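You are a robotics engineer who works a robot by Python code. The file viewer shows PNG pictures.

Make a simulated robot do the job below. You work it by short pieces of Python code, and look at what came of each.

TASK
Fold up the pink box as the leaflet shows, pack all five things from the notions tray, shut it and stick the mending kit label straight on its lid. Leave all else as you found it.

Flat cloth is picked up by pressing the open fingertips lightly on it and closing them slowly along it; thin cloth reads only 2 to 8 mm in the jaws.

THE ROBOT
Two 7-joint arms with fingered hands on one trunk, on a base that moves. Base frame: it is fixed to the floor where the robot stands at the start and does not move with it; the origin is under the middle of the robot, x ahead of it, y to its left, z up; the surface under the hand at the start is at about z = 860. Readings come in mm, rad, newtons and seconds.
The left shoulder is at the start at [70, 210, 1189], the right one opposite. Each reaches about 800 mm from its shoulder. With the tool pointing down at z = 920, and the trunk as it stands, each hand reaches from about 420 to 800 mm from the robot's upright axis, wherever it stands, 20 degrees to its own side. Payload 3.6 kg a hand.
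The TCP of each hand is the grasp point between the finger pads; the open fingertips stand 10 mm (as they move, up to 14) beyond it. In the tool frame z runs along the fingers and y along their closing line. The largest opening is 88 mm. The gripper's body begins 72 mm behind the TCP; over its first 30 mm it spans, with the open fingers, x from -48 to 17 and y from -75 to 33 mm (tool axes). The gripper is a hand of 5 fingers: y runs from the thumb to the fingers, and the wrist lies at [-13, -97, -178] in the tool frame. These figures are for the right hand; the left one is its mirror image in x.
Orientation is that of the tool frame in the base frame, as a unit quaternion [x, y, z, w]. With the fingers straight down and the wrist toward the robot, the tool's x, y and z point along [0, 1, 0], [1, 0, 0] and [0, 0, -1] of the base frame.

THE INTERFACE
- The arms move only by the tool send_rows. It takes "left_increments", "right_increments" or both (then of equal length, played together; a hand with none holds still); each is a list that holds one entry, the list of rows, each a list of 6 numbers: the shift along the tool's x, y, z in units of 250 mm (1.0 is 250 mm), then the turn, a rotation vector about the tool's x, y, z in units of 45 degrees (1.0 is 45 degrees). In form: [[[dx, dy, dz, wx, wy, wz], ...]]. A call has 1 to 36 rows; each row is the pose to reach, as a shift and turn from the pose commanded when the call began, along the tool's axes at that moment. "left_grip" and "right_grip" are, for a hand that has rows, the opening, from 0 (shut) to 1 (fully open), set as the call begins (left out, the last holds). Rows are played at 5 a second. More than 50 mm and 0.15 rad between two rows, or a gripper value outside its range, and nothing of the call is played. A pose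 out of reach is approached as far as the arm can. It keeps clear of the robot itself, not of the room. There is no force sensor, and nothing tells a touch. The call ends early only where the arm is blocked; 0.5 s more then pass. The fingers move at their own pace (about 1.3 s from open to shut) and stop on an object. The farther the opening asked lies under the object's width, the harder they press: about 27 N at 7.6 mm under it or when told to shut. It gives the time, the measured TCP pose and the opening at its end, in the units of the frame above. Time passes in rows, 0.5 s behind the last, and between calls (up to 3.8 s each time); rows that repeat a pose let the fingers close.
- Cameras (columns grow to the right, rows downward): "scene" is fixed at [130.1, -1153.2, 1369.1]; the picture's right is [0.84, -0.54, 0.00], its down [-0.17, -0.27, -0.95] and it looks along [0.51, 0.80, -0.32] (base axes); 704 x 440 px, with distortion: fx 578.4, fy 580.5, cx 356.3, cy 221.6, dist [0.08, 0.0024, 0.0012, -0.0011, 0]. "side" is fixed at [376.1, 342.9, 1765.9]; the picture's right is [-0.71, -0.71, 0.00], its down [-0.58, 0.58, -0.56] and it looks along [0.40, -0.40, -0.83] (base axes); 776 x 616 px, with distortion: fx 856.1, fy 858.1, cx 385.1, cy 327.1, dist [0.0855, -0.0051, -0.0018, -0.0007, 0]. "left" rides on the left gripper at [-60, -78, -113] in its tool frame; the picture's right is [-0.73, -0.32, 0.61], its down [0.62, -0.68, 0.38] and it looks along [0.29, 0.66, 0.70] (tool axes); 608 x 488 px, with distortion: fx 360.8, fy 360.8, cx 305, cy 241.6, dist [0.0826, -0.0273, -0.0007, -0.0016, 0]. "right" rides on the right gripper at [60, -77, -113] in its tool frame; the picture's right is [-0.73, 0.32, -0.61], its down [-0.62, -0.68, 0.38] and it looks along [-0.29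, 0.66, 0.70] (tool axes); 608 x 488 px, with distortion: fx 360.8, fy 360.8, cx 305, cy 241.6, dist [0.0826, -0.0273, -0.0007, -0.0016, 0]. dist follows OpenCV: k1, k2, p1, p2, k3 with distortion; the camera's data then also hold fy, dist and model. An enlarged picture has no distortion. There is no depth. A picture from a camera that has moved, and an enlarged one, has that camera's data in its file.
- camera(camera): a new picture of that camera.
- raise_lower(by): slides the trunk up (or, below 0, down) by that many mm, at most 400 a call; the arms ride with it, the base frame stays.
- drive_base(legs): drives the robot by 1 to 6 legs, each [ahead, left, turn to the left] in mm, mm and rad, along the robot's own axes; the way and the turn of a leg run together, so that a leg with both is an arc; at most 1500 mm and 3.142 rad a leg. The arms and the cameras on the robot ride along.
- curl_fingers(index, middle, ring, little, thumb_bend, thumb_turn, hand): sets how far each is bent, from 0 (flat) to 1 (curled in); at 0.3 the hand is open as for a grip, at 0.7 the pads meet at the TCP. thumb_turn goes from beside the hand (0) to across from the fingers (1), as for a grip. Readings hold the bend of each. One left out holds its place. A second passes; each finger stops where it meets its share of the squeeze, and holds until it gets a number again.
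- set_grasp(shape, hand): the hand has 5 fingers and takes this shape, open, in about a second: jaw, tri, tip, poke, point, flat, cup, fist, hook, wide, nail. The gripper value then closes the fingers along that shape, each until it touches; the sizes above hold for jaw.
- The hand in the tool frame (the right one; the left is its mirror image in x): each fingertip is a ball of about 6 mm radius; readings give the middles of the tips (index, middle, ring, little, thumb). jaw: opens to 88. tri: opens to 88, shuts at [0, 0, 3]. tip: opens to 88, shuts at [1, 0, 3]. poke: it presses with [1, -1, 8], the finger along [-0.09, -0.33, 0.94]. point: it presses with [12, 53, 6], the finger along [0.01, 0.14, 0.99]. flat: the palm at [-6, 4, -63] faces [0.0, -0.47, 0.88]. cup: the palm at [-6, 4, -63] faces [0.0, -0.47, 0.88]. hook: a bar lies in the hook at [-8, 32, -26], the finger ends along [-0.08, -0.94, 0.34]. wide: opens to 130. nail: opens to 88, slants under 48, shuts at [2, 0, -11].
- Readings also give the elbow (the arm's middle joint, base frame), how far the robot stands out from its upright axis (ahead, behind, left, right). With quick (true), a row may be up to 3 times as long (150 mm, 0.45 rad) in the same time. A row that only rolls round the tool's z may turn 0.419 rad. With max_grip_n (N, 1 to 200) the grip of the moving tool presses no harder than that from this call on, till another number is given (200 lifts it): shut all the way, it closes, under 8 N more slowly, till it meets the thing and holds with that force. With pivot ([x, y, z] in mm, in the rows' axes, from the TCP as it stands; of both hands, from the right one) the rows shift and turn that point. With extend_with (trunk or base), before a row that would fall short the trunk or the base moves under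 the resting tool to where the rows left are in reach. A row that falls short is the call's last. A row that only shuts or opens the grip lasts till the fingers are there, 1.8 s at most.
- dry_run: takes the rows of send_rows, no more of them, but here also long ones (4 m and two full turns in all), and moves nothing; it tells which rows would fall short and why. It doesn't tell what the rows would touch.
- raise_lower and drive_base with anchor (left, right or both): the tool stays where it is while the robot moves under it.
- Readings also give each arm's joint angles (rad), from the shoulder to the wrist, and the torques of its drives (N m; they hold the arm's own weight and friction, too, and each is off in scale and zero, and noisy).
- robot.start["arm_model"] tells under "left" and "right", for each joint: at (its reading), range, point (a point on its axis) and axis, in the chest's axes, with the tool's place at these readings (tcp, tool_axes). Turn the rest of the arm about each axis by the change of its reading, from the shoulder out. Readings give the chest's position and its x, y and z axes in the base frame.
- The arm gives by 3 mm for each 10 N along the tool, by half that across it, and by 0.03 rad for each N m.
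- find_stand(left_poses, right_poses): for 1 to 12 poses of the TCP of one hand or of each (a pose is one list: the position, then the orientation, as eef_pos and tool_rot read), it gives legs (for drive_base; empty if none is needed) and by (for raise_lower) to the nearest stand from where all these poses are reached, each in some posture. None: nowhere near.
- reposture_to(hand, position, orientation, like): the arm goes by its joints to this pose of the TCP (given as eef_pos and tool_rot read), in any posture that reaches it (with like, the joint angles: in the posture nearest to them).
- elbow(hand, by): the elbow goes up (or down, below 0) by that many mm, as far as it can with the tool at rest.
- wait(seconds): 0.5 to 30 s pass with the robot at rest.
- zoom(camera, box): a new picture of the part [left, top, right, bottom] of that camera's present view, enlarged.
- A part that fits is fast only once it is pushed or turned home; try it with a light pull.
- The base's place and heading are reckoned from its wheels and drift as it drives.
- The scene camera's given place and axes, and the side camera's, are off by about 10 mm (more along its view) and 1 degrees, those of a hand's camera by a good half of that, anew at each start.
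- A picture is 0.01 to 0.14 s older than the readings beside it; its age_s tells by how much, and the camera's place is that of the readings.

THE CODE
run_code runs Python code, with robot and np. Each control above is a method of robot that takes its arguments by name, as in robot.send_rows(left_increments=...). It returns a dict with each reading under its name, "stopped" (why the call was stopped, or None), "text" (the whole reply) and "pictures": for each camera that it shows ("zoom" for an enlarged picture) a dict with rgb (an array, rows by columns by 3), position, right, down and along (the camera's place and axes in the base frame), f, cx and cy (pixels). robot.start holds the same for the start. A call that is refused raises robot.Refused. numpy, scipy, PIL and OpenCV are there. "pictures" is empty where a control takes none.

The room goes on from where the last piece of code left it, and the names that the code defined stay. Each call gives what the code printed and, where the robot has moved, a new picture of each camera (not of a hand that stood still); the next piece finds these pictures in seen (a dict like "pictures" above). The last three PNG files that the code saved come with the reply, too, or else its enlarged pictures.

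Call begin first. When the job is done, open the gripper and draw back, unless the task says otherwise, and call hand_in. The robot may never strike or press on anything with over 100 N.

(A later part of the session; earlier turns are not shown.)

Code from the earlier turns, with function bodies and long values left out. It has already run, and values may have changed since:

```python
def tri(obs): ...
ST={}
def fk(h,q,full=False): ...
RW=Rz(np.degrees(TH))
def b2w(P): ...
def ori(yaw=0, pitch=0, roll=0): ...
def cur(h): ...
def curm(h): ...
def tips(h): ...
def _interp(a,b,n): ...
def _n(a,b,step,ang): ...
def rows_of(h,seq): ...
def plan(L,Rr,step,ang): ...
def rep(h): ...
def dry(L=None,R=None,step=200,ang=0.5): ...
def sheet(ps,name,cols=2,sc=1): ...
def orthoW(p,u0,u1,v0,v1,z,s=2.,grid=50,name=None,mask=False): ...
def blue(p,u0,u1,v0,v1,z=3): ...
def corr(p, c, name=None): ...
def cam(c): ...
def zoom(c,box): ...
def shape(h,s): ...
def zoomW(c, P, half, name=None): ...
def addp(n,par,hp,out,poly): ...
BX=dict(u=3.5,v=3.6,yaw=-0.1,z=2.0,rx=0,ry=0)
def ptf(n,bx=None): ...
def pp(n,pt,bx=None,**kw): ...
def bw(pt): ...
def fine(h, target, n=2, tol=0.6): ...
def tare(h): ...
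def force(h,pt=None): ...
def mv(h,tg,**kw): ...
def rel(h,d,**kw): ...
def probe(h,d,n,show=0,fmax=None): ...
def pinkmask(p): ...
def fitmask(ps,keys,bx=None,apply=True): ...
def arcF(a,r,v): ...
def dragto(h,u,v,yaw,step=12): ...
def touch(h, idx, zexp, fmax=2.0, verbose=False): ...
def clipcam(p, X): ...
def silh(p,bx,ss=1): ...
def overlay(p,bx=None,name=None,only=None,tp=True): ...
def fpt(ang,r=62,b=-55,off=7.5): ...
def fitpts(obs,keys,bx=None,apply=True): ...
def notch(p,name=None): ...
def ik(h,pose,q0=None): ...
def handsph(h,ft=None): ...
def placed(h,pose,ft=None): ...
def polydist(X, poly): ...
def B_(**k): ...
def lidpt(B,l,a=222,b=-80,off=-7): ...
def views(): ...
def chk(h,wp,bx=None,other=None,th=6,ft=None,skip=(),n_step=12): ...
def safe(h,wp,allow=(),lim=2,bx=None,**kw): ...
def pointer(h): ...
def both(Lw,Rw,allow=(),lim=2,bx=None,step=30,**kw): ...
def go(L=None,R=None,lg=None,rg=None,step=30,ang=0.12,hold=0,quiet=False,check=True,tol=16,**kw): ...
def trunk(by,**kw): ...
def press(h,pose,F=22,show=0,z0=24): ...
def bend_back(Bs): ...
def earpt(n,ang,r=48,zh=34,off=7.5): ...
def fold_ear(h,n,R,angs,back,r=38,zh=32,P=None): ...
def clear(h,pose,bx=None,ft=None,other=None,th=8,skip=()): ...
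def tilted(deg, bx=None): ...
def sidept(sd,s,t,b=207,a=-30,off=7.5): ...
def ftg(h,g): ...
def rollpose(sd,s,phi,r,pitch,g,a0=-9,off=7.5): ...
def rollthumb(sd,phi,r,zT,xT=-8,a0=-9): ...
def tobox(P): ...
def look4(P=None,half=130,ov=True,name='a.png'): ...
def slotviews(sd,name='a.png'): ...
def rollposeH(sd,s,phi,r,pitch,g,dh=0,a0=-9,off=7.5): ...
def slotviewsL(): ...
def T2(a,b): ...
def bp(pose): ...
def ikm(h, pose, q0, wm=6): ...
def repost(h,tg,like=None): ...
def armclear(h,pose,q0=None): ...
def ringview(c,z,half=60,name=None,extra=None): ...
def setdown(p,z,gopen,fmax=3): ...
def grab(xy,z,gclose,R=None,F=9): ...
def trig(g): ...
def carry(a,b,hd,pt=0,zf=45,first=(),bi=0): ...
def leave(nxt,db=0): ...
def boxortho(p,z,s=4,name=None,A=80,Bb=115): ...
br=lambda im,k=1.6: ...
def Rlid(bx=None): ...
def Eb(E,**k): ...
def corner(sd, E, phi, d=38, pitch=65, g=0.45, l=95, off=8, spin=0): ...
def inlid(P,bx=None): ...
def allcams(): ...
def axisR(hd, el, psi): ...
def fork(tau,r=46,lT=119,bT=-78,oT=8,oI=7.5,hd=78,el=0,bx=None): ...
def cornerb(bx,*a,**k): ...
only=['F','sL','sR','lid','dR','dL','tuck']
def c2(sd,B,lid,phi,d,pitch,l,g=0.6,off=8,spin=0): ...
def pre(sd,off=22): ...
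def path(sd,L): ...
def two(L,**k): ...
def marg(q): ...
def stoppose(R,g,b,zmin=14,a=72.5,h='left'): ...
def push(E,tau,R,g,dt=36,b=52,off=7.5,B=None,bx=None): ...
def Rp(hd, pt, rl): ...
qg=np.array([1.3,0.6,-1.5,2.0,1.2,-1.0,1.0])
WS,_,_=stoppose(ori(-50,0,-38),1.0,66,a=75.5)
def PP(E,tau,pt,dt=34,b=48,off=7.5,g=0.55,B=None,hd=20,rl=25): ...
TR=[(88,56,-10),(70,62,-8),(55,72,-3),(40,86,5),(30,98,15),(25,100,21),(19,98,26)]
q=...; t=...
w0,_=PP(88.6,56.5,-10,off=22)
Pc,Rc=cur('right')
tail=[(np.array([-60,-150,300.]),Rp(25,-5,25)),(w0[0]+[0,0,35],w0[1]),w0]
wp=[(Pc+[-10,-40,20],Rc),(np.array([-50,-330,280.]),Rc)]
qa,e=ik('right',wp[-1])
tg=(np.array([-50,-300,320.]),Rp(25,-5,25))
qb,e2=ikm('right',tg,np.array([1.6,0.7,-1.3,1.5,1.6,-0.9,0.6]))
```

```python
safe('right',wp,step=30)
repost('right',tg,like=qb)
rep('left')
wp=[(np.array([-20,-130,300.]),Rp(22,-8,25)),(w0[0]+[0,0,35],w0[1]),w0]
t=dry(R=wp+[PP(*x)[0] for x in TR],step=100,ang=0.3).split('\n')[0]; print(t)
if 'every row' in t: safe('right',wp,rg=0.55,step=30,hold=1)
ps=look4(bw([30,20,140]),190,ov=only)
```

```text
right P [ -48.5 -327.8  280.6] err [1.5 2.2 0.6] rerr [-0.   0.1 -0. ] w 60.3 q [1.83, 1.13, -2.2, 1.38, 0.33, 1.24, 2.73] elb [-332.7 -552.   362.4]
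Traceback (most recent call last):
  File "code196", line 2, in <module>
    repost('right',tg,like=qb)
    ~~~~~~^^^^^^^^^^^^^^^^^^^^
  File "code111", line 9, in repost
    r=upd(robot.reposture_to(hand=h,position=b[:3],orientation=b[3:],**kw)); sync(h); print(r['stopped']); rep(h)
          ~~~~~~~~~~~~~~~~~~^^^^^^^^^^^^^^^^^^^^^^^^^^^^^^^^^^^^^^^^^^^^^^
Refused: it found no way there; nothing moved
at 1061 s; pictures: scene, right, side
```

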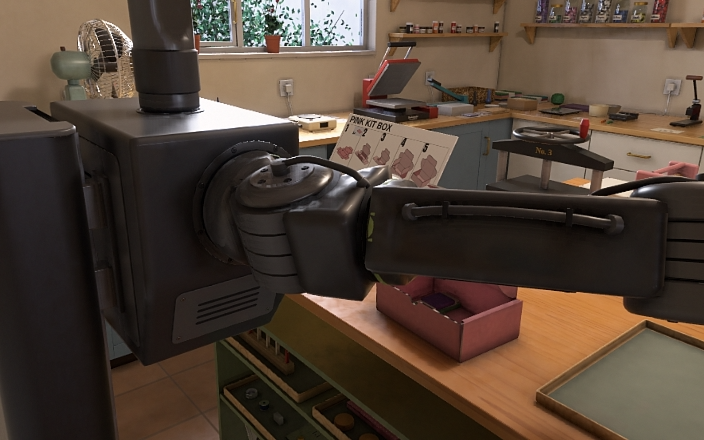

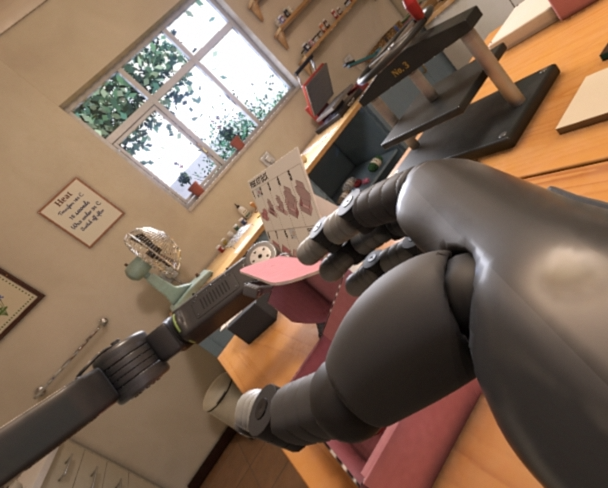

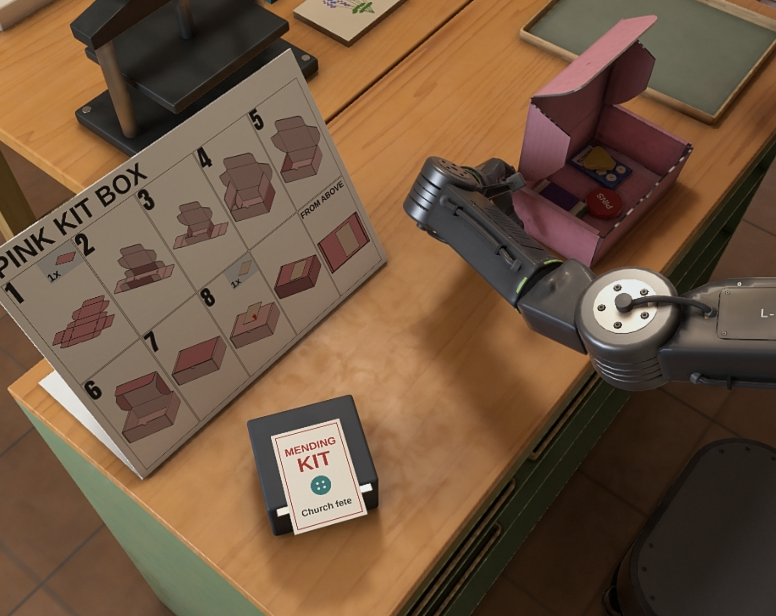

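```python
qa=np.array(ST['right_joint angles'])
qb=np.array([1.7,0.9,-1.5,1.7,1.8,-1.0,0.5])
def wpose(h,q):
    P,R=fk(h,q); return (b2w(P),RW.T@R)
for s in (0.35,0.7,1.0):
    q=qa+(qb-qa)*s; w=wpose('right',q); print(w[0])
    try: repost('right',w,like=q)
    except robot.Refused as ex: print(ex); break
rep('left')
```

```text
[  90.4 -289.5  340.2]
None
right P [  89.4 -289.7  340.5] err [0. 0. 0.] rerr [0. 0. 0.] w 60.8 q [1.74, 1.06, -1.89, 1.49, 0.79, 0.45, 1.98] elb [-310.7 -536.5  363.5]
[ 111.1 -252.8  304.6]
None
right P [ 110.5 -253.9  304.5] err [0. 0. 0.] rerr [0. 0. 0.] w 60.8 q [1.74, 0.97, -1.7, 1.61, 1.36, -0.34, 1.17] elb [-289.4 -522.2  370.6]
[  -8.  -200.6  263. ]
None
right P [  -7.6 -200.4  263.9] err [0. 0. 0.] rerr [0. 0. 0.] w 60.8 q [1.71, 0.91, -1.52, 1.71, 1.81, -0.99, 0.5] elb [-276.  -508.7  371.9]
left P [25.8 38.2 35.8] err [0.8 1.  1.6] rerr [-0.1  0.1  0.1] w 87.5 q [1.13, 0.5, -1.27, 0.86, 2.14, -1.18, -0.58] elb [-221.4  257.6  230. ]
at 1065 s; pictures: scene, right, side
```

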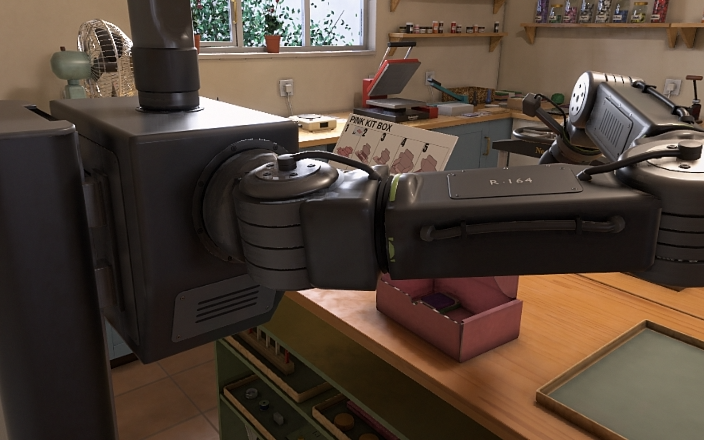

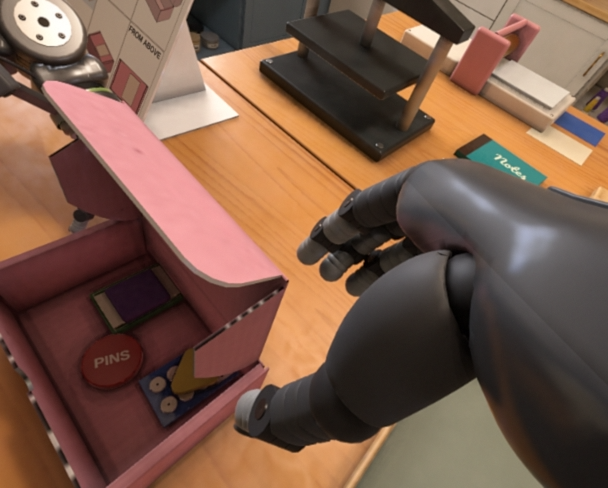

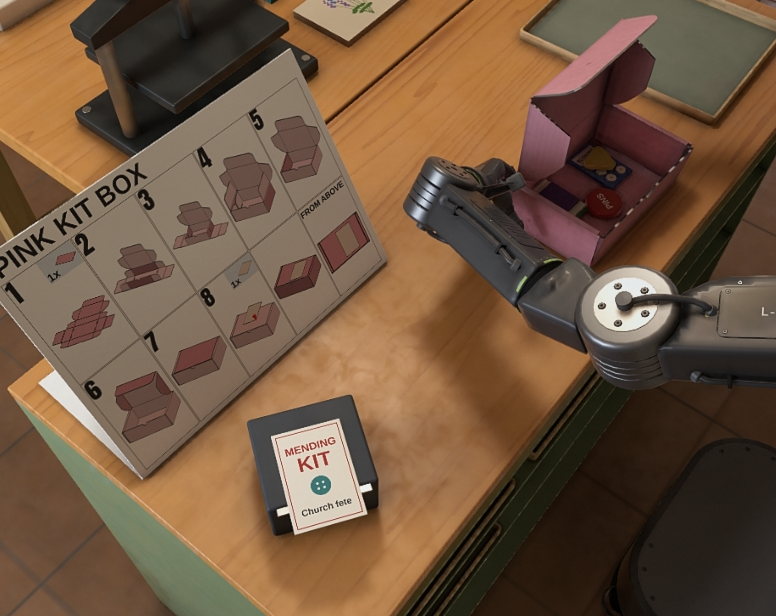

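```python
wp=[(np.array([5,-130,290.]),Rp(22,-8,25)),(w0[0]+[0,0,30],w0[1]),w0]
t=dry(R=wp+[PP(*x)[0] for x in TR],step=100,ang=0.3).split('\n')[0]; print(t)
if 'every row' in t: safe('right',wp,rg=0.55,step=30,hold=1)
ps=look4(bw([30,20,140]),190,ov=only)
```

```text
every row is in reach
right P [ 51.9 -14.6 241.9] err [ 0.6 -1.4  1.4] rerr [ 0.  -0.   0.3] w 50.0 q [1.72, 0.26, -1.6, 1.21, 1.69, -1.01, 0.82] elb [-186.1 -332.7  389.8]
at 1067 s; pictures: scene, right, side, a.png
```

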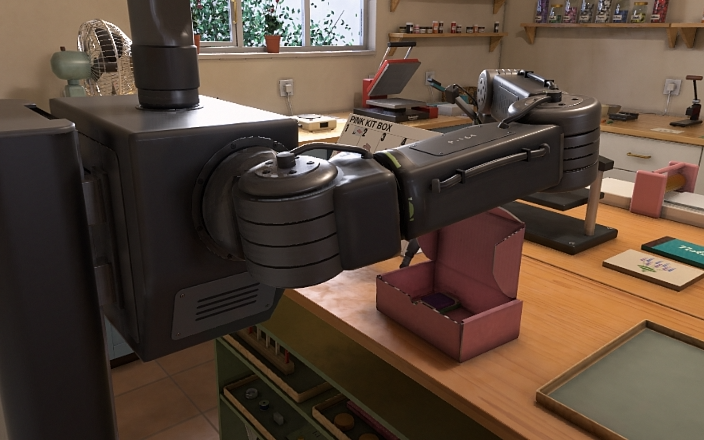

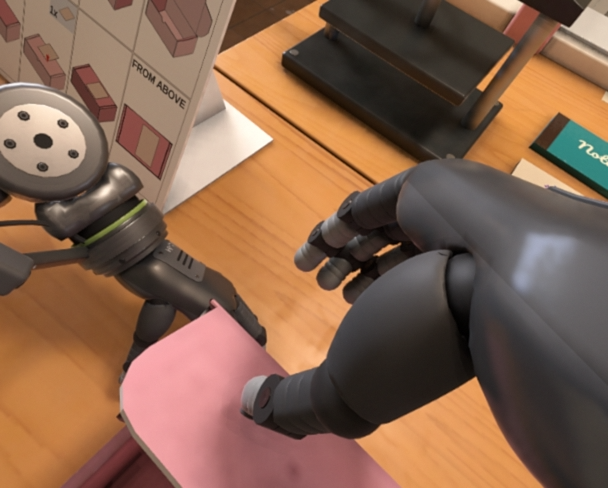

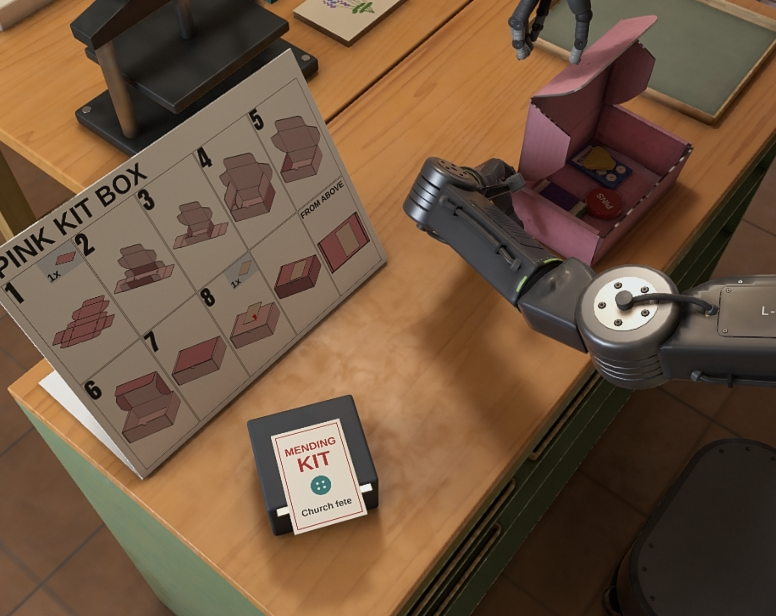

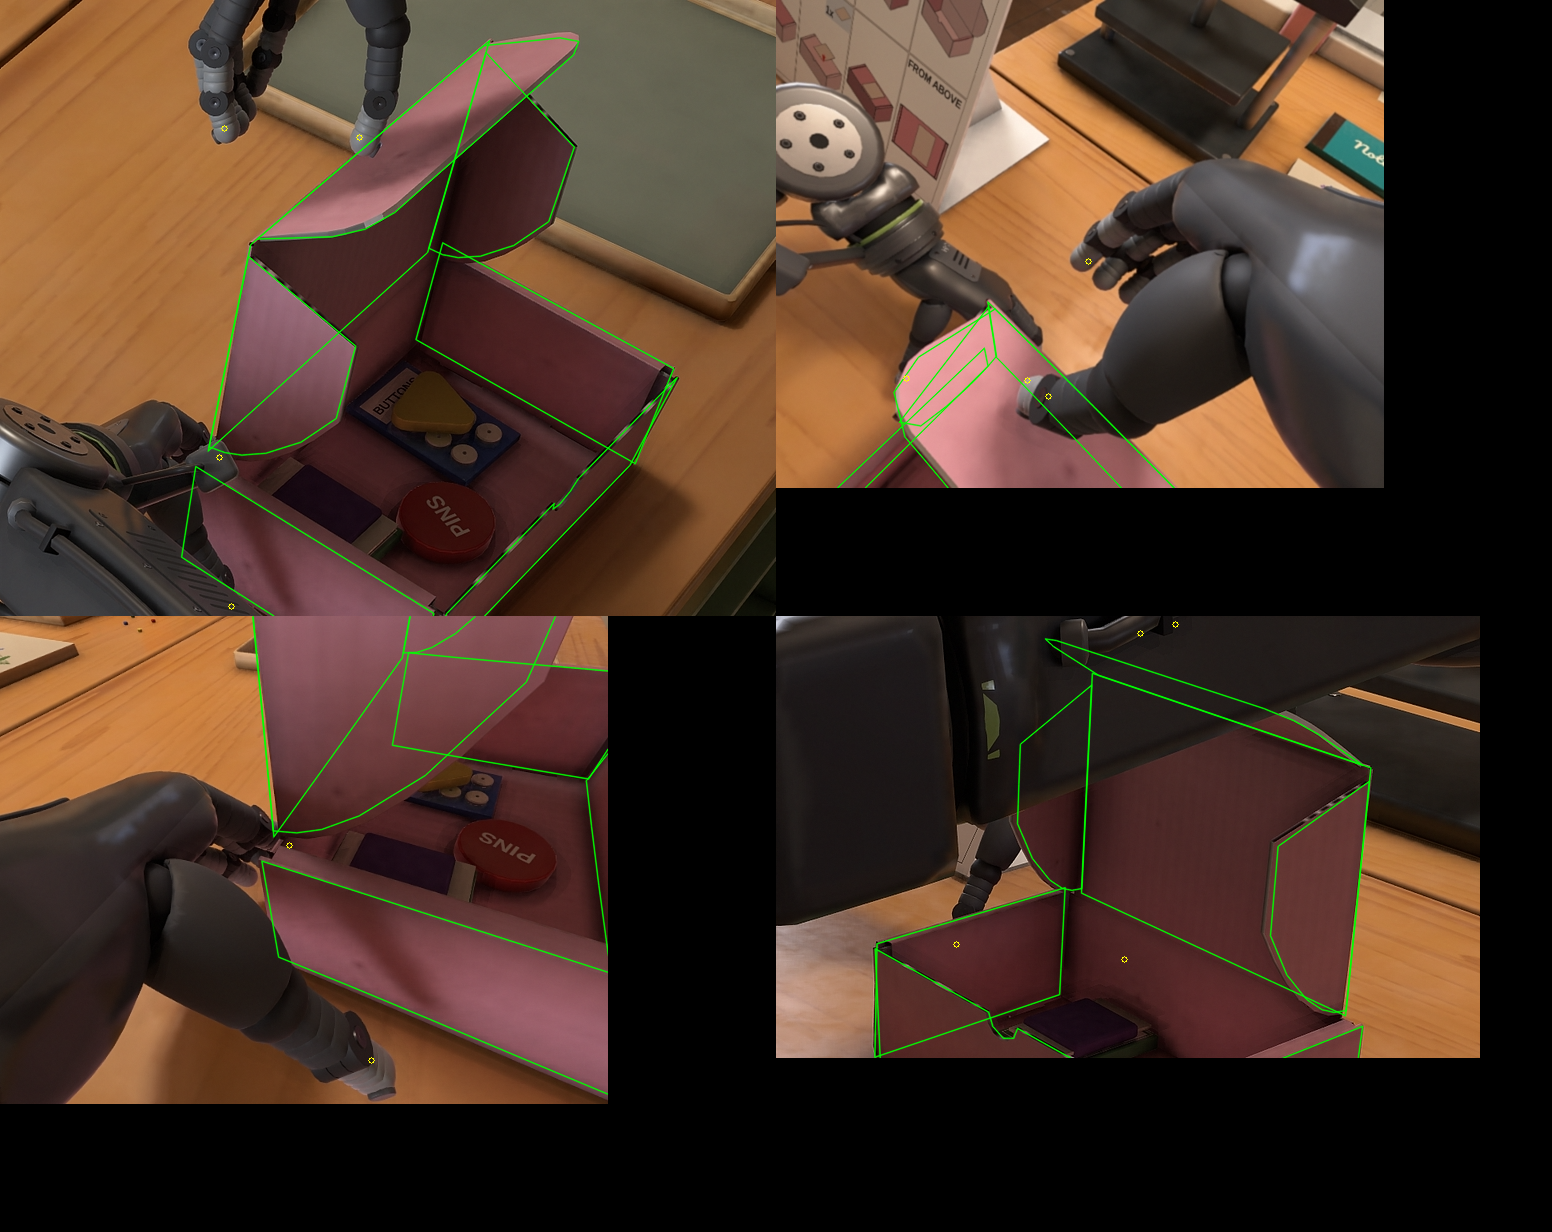

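```python
go(R=[PP(88.6,55,-10)[0],PP(85,61,-10)[0],PP(78,66,-9)[0],PP(68,69,-8)[0]],step=5,hold=1)
BX.update(lid=180-BX['B']-68,tuck=69)
ps=look4(bw([0,10,120]),190,ov=only); sheet(ps,'b.png')
```

```text
right P [-12.2 -11.2 202.4] err [ 0.8 -1.3  0.4] rerr [-0.  -0.1  0. ] w 47.9 q [1.73, 0.4, -1.7, 1.61, 1.48, -0.88, 1.17] elb [-193.  -373.4  385.9]
at 1071 s; pictures: scene, right, side, a.png, b.png
```

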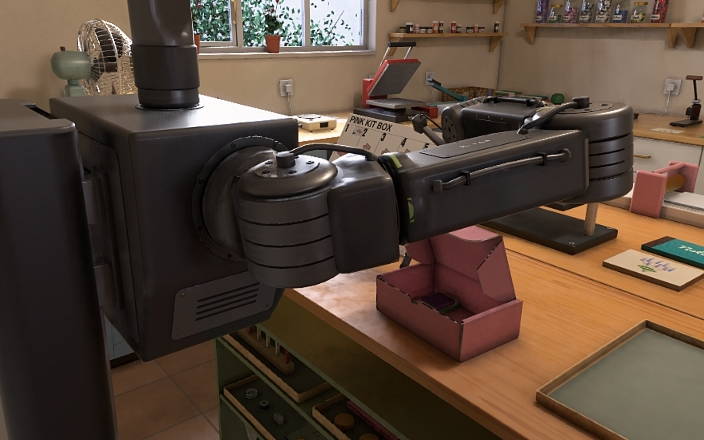

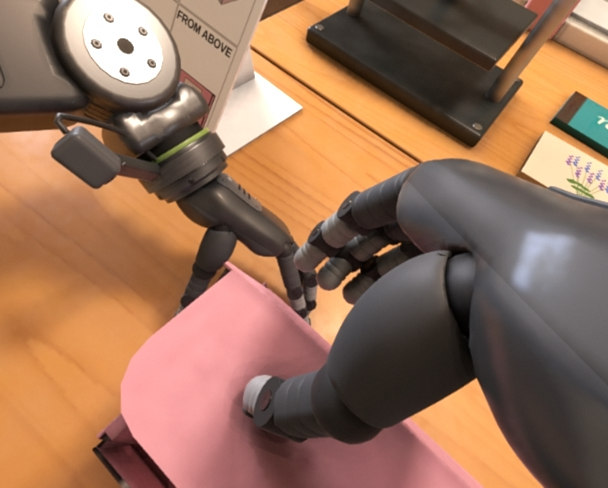

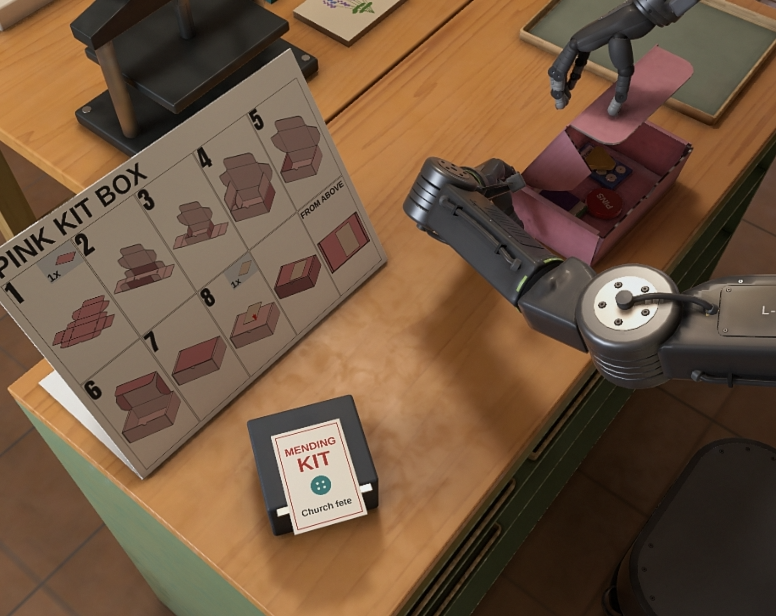

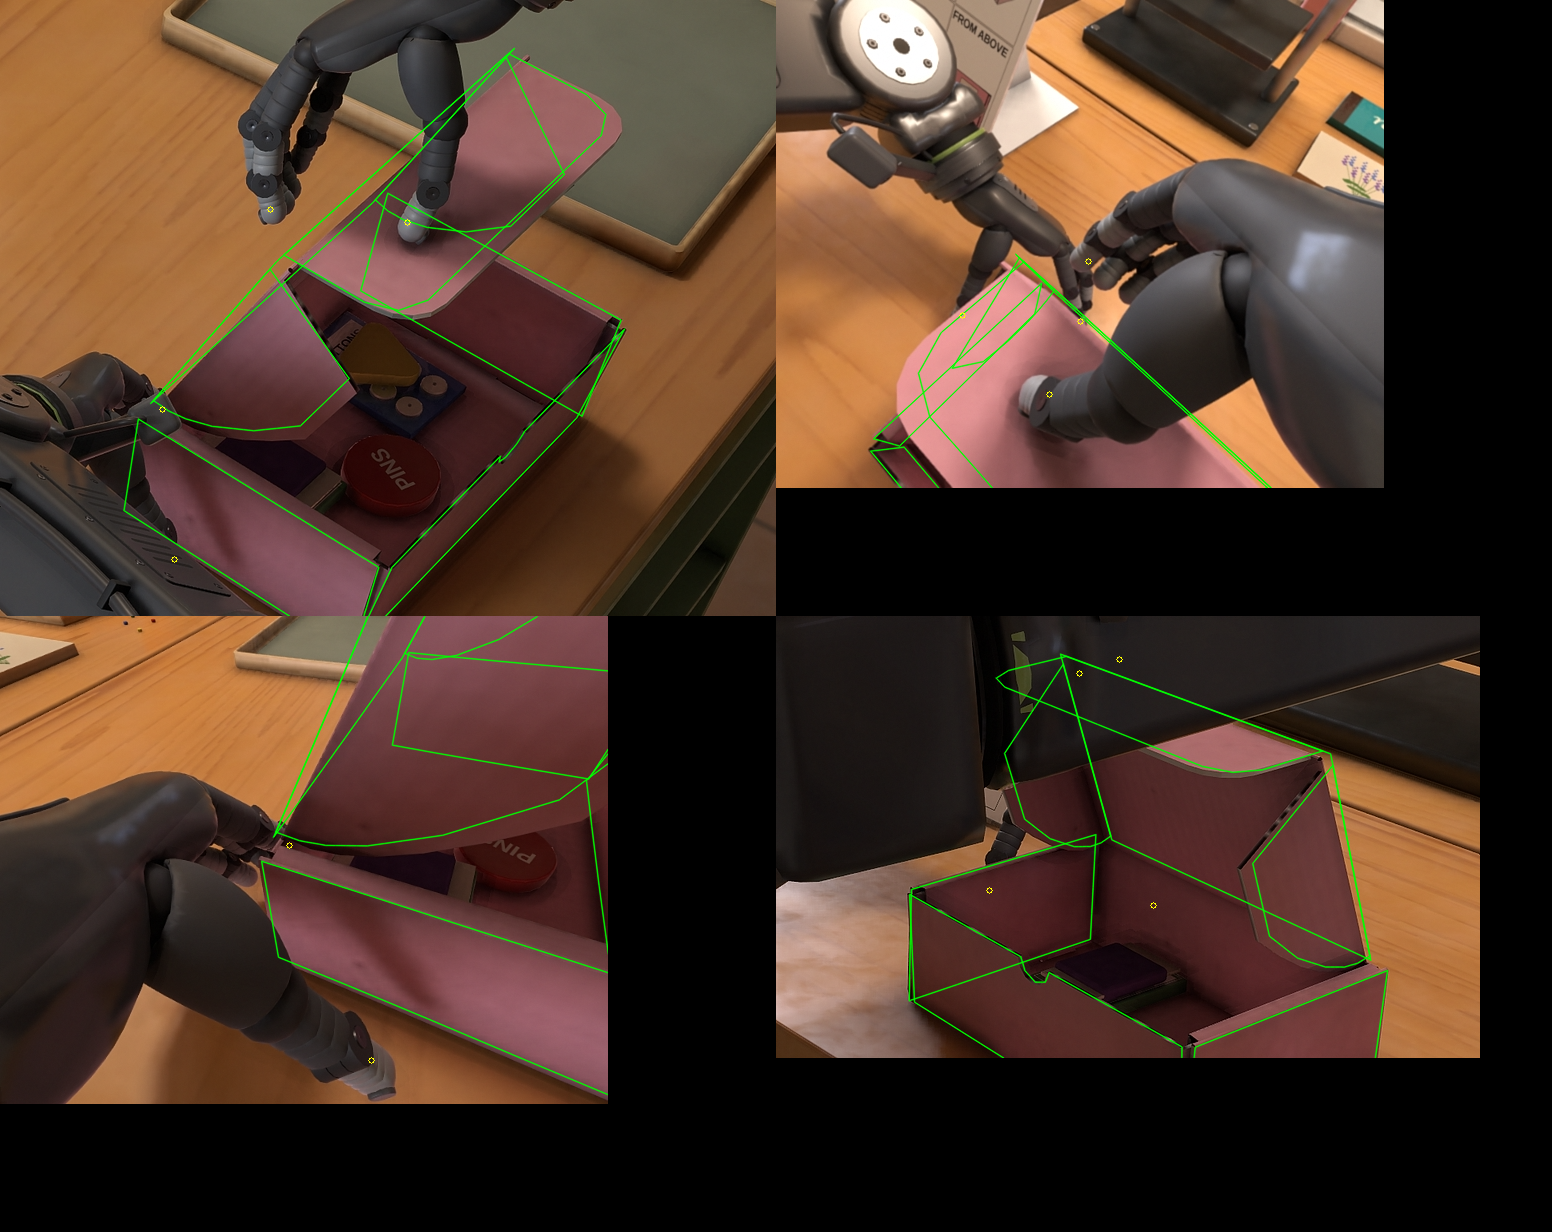

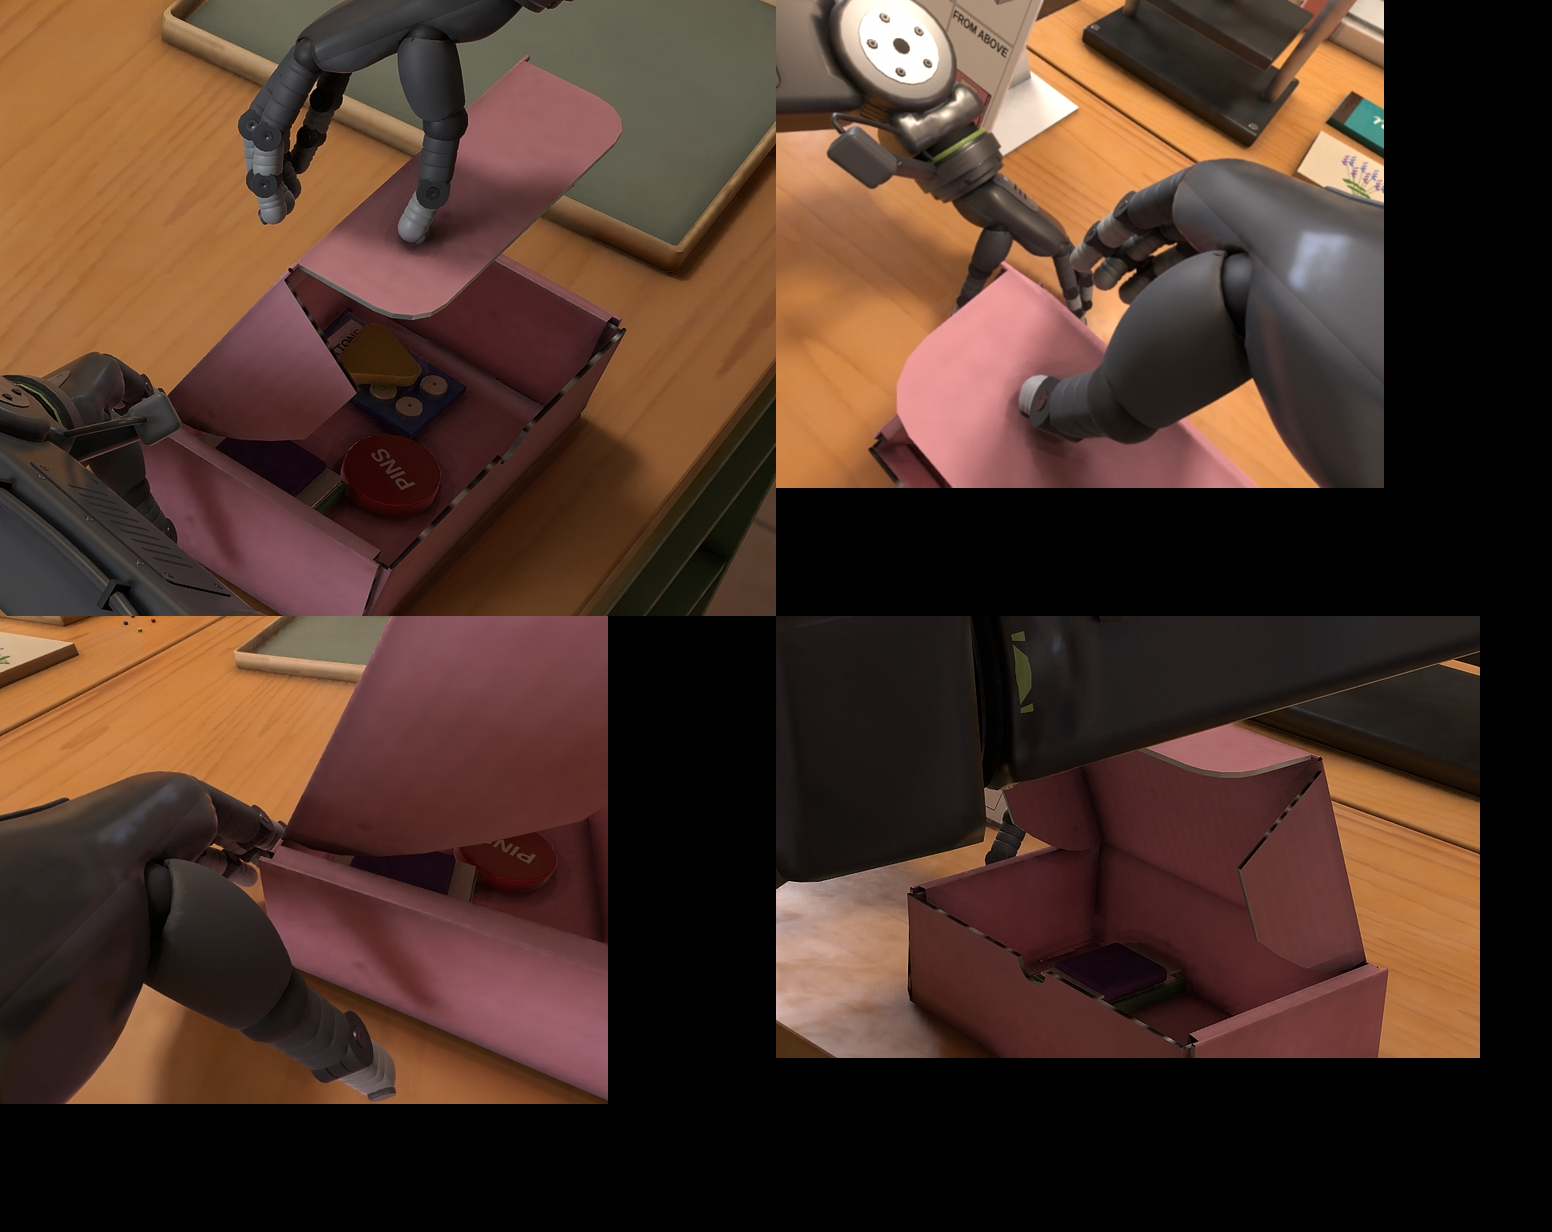

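```python
sd_,rt_,lf_,sc_=ps
obs=[(sd_,'dL',(247,157),(357,394)),(sd_,'dL',(200,157),(304,438)),(sd_,'lid',(275,-97),(527,58)),(sd_,'lid',(275,97),(291,269)),
(sd_,'tuck',(338,72),(432,315)),(sd_,'tuck',(318,92),(388,316)),(sd_,'tuck',(338,-72),(618,141)),
(rt_,'lid',(275,97),(1002-776,264)),(rt_,'tuck',(318,92),(907-776,358)),(rt_,'tuck',(338,72),(897-776,414)),
(sc_,'dR',(247,-157),(1240-776,869-616)),(sc_,'dR',(200,-157),(1257-776,939-616)),(sc_,'lid',(275,-97),(1321-776,758-616)),
(sd_,'sR',(-71,-177.5),(620,320)),(sc_,'sR',(71,-177.5),(1388-776,970-616)),(sc_,'sL',(-71,108),(910-776,1001-616)),(sd_,'sL',(-71,177.5),(378,568))]
fitpts(obs,['u','v','yaw','B','lid','tuck','dL','dR'])
def st():
    R,t=ptf('tuck',BX); print('E',round(180-BX['B']-BX['lid'],1),'thumb on tuck',(tips('right')[4]-t)@R-[275,0,0],'fingers',inlid(tips('right')[:3]).round(1).tolist(),'stop',tobox(tips('left')[0]))
st()
```

```text
{'u': -32.4, 'v': -66.3, 'yaw': -2.8, 'B': 92.1, 'lid': 21.2, 'tuck': 67.2, 'dL': 93.4, 'dR': 95.3} res mm [0.1, 1.1, 0.2, 1.1, 5.3, 4.3, 1.8, 1.1, 6.3, 8.6, 0.5, 0.6, 1.3, 0.3, 0.7, 1.0, 0.5]
E 66.7 thumb on tuck [24.9 45.9 -9.3] fingers [[124.4, 71.3, 27.7], [118.5, 58.8, 29.7], [113.1, 46.3, 32.1]] stop [82.  66.9 37.2]
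at 1071 s; pictures: none, as the robot has not moved
```

```python
R,t=ptf('tuck',BX)
for o in ([(sd_,(432,315)),(rt_,(121,414))],[(sd_,(388,316)),(rt_,(131,358))],[(sd_,(412,320)),(rt_,(121,384))]):
    X,e=tri(o); print((b2w(X)-t)@R,e)
z=zoomW('side',pp('tuck',[310,30,0]),110); z2=zoomW('scene',pp('tuck',[310,-50,0]),90)
sheet([overlay(z,only=['tuck']),overlay(rt_,only=['tuck']),overlay(z2,only=['tuck'])],'a.png')
```

```text
[336.1  79.5  -1.3] [0.6, 0.6]
[322.8  92.4  -1.1] [0.2, 0.2]
[330.9  87.3  -0.8] [0.7, 0.7]
at 1071 s; pictures: a.png
```

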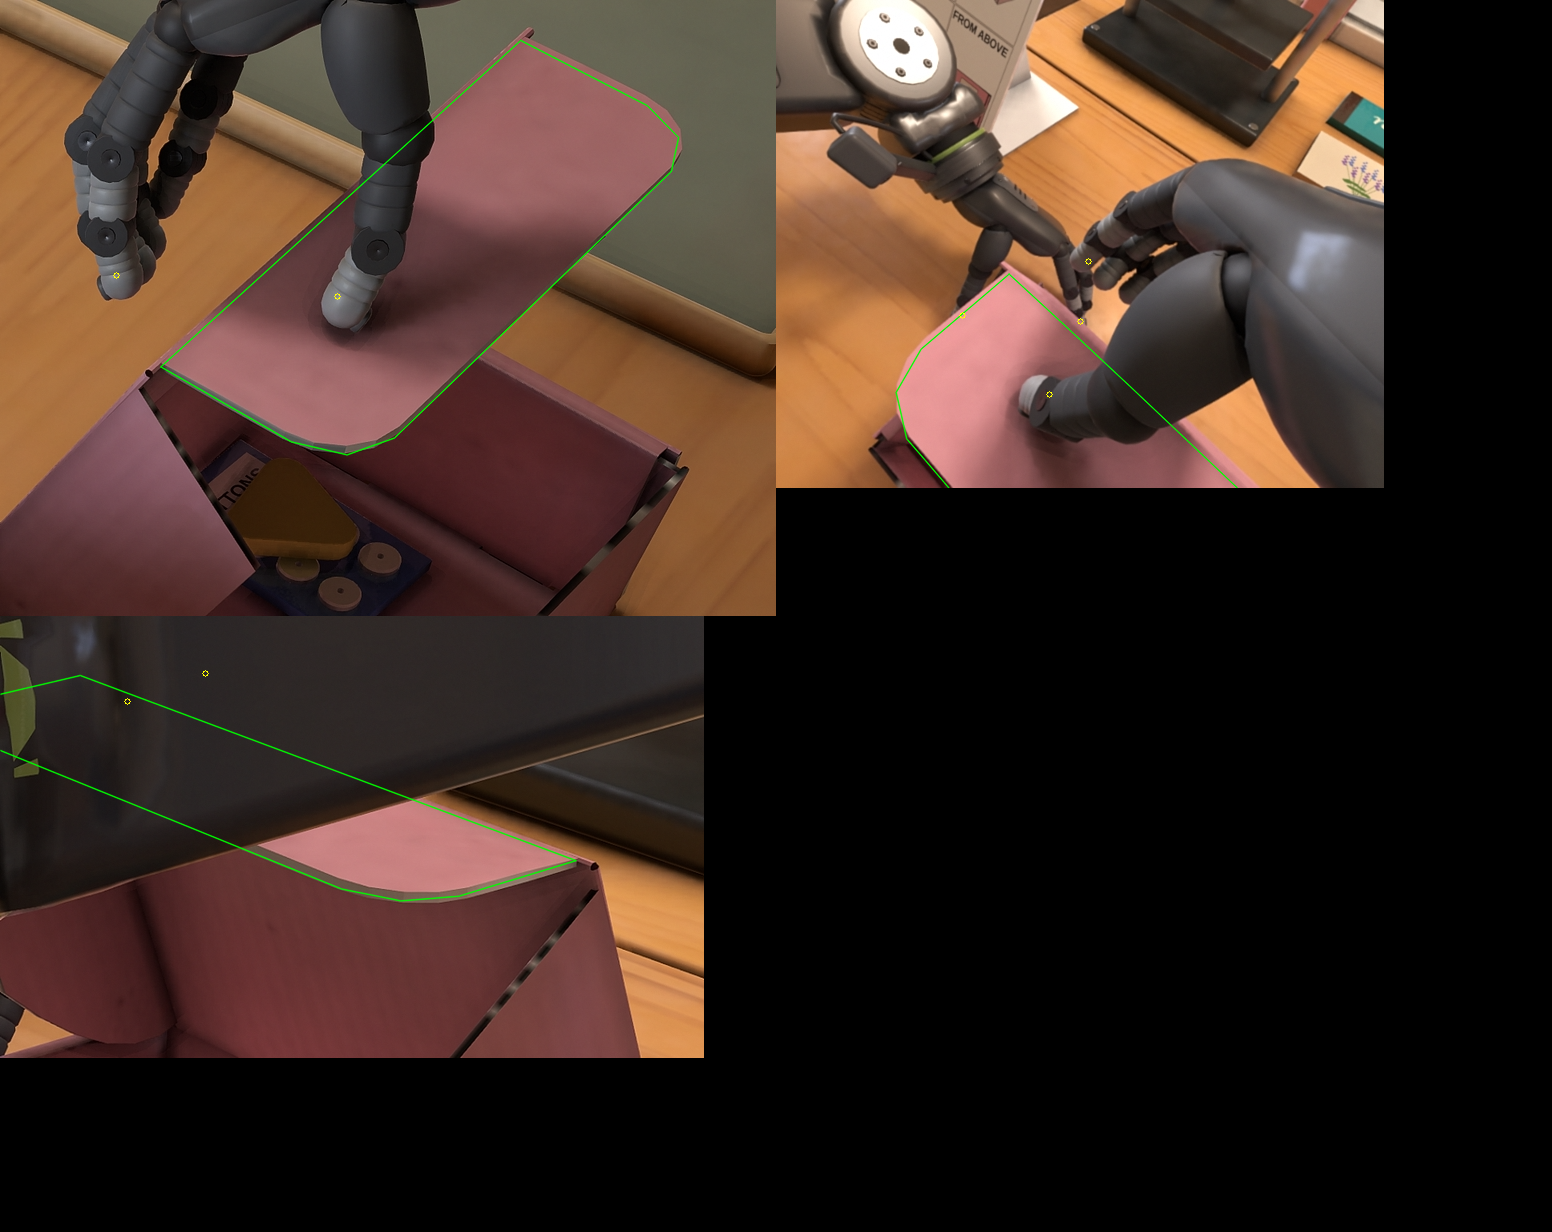

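```python
go(R=[PP(65,67,-8,dt=33,off=9)[0],PP(56,69,-5,dt=34,off=8.7)[0],PP(48,75,-1,dt=34,off=8.5,B=91)[0]],step=5,hold=1)
BX.update(B=91,lid=180-91-48,tuck=75)
ps=look4(bw([-10,0,100]),170,ov=only); sheet(ps,'b.png')
```

```text
right P [-55.9  -8.9 164.9] err [ 1.  -1.6 -1.2] rerr [-0.3  0.2 -0.3] w 53.9 q [1.68, 0.47, -1.78, 1.89, 1.08, -0.82, 1.52] elb [-199.7 -397.4  374.7]
at 1075 s; pictures: scene, right, side, a.png, b.png
```

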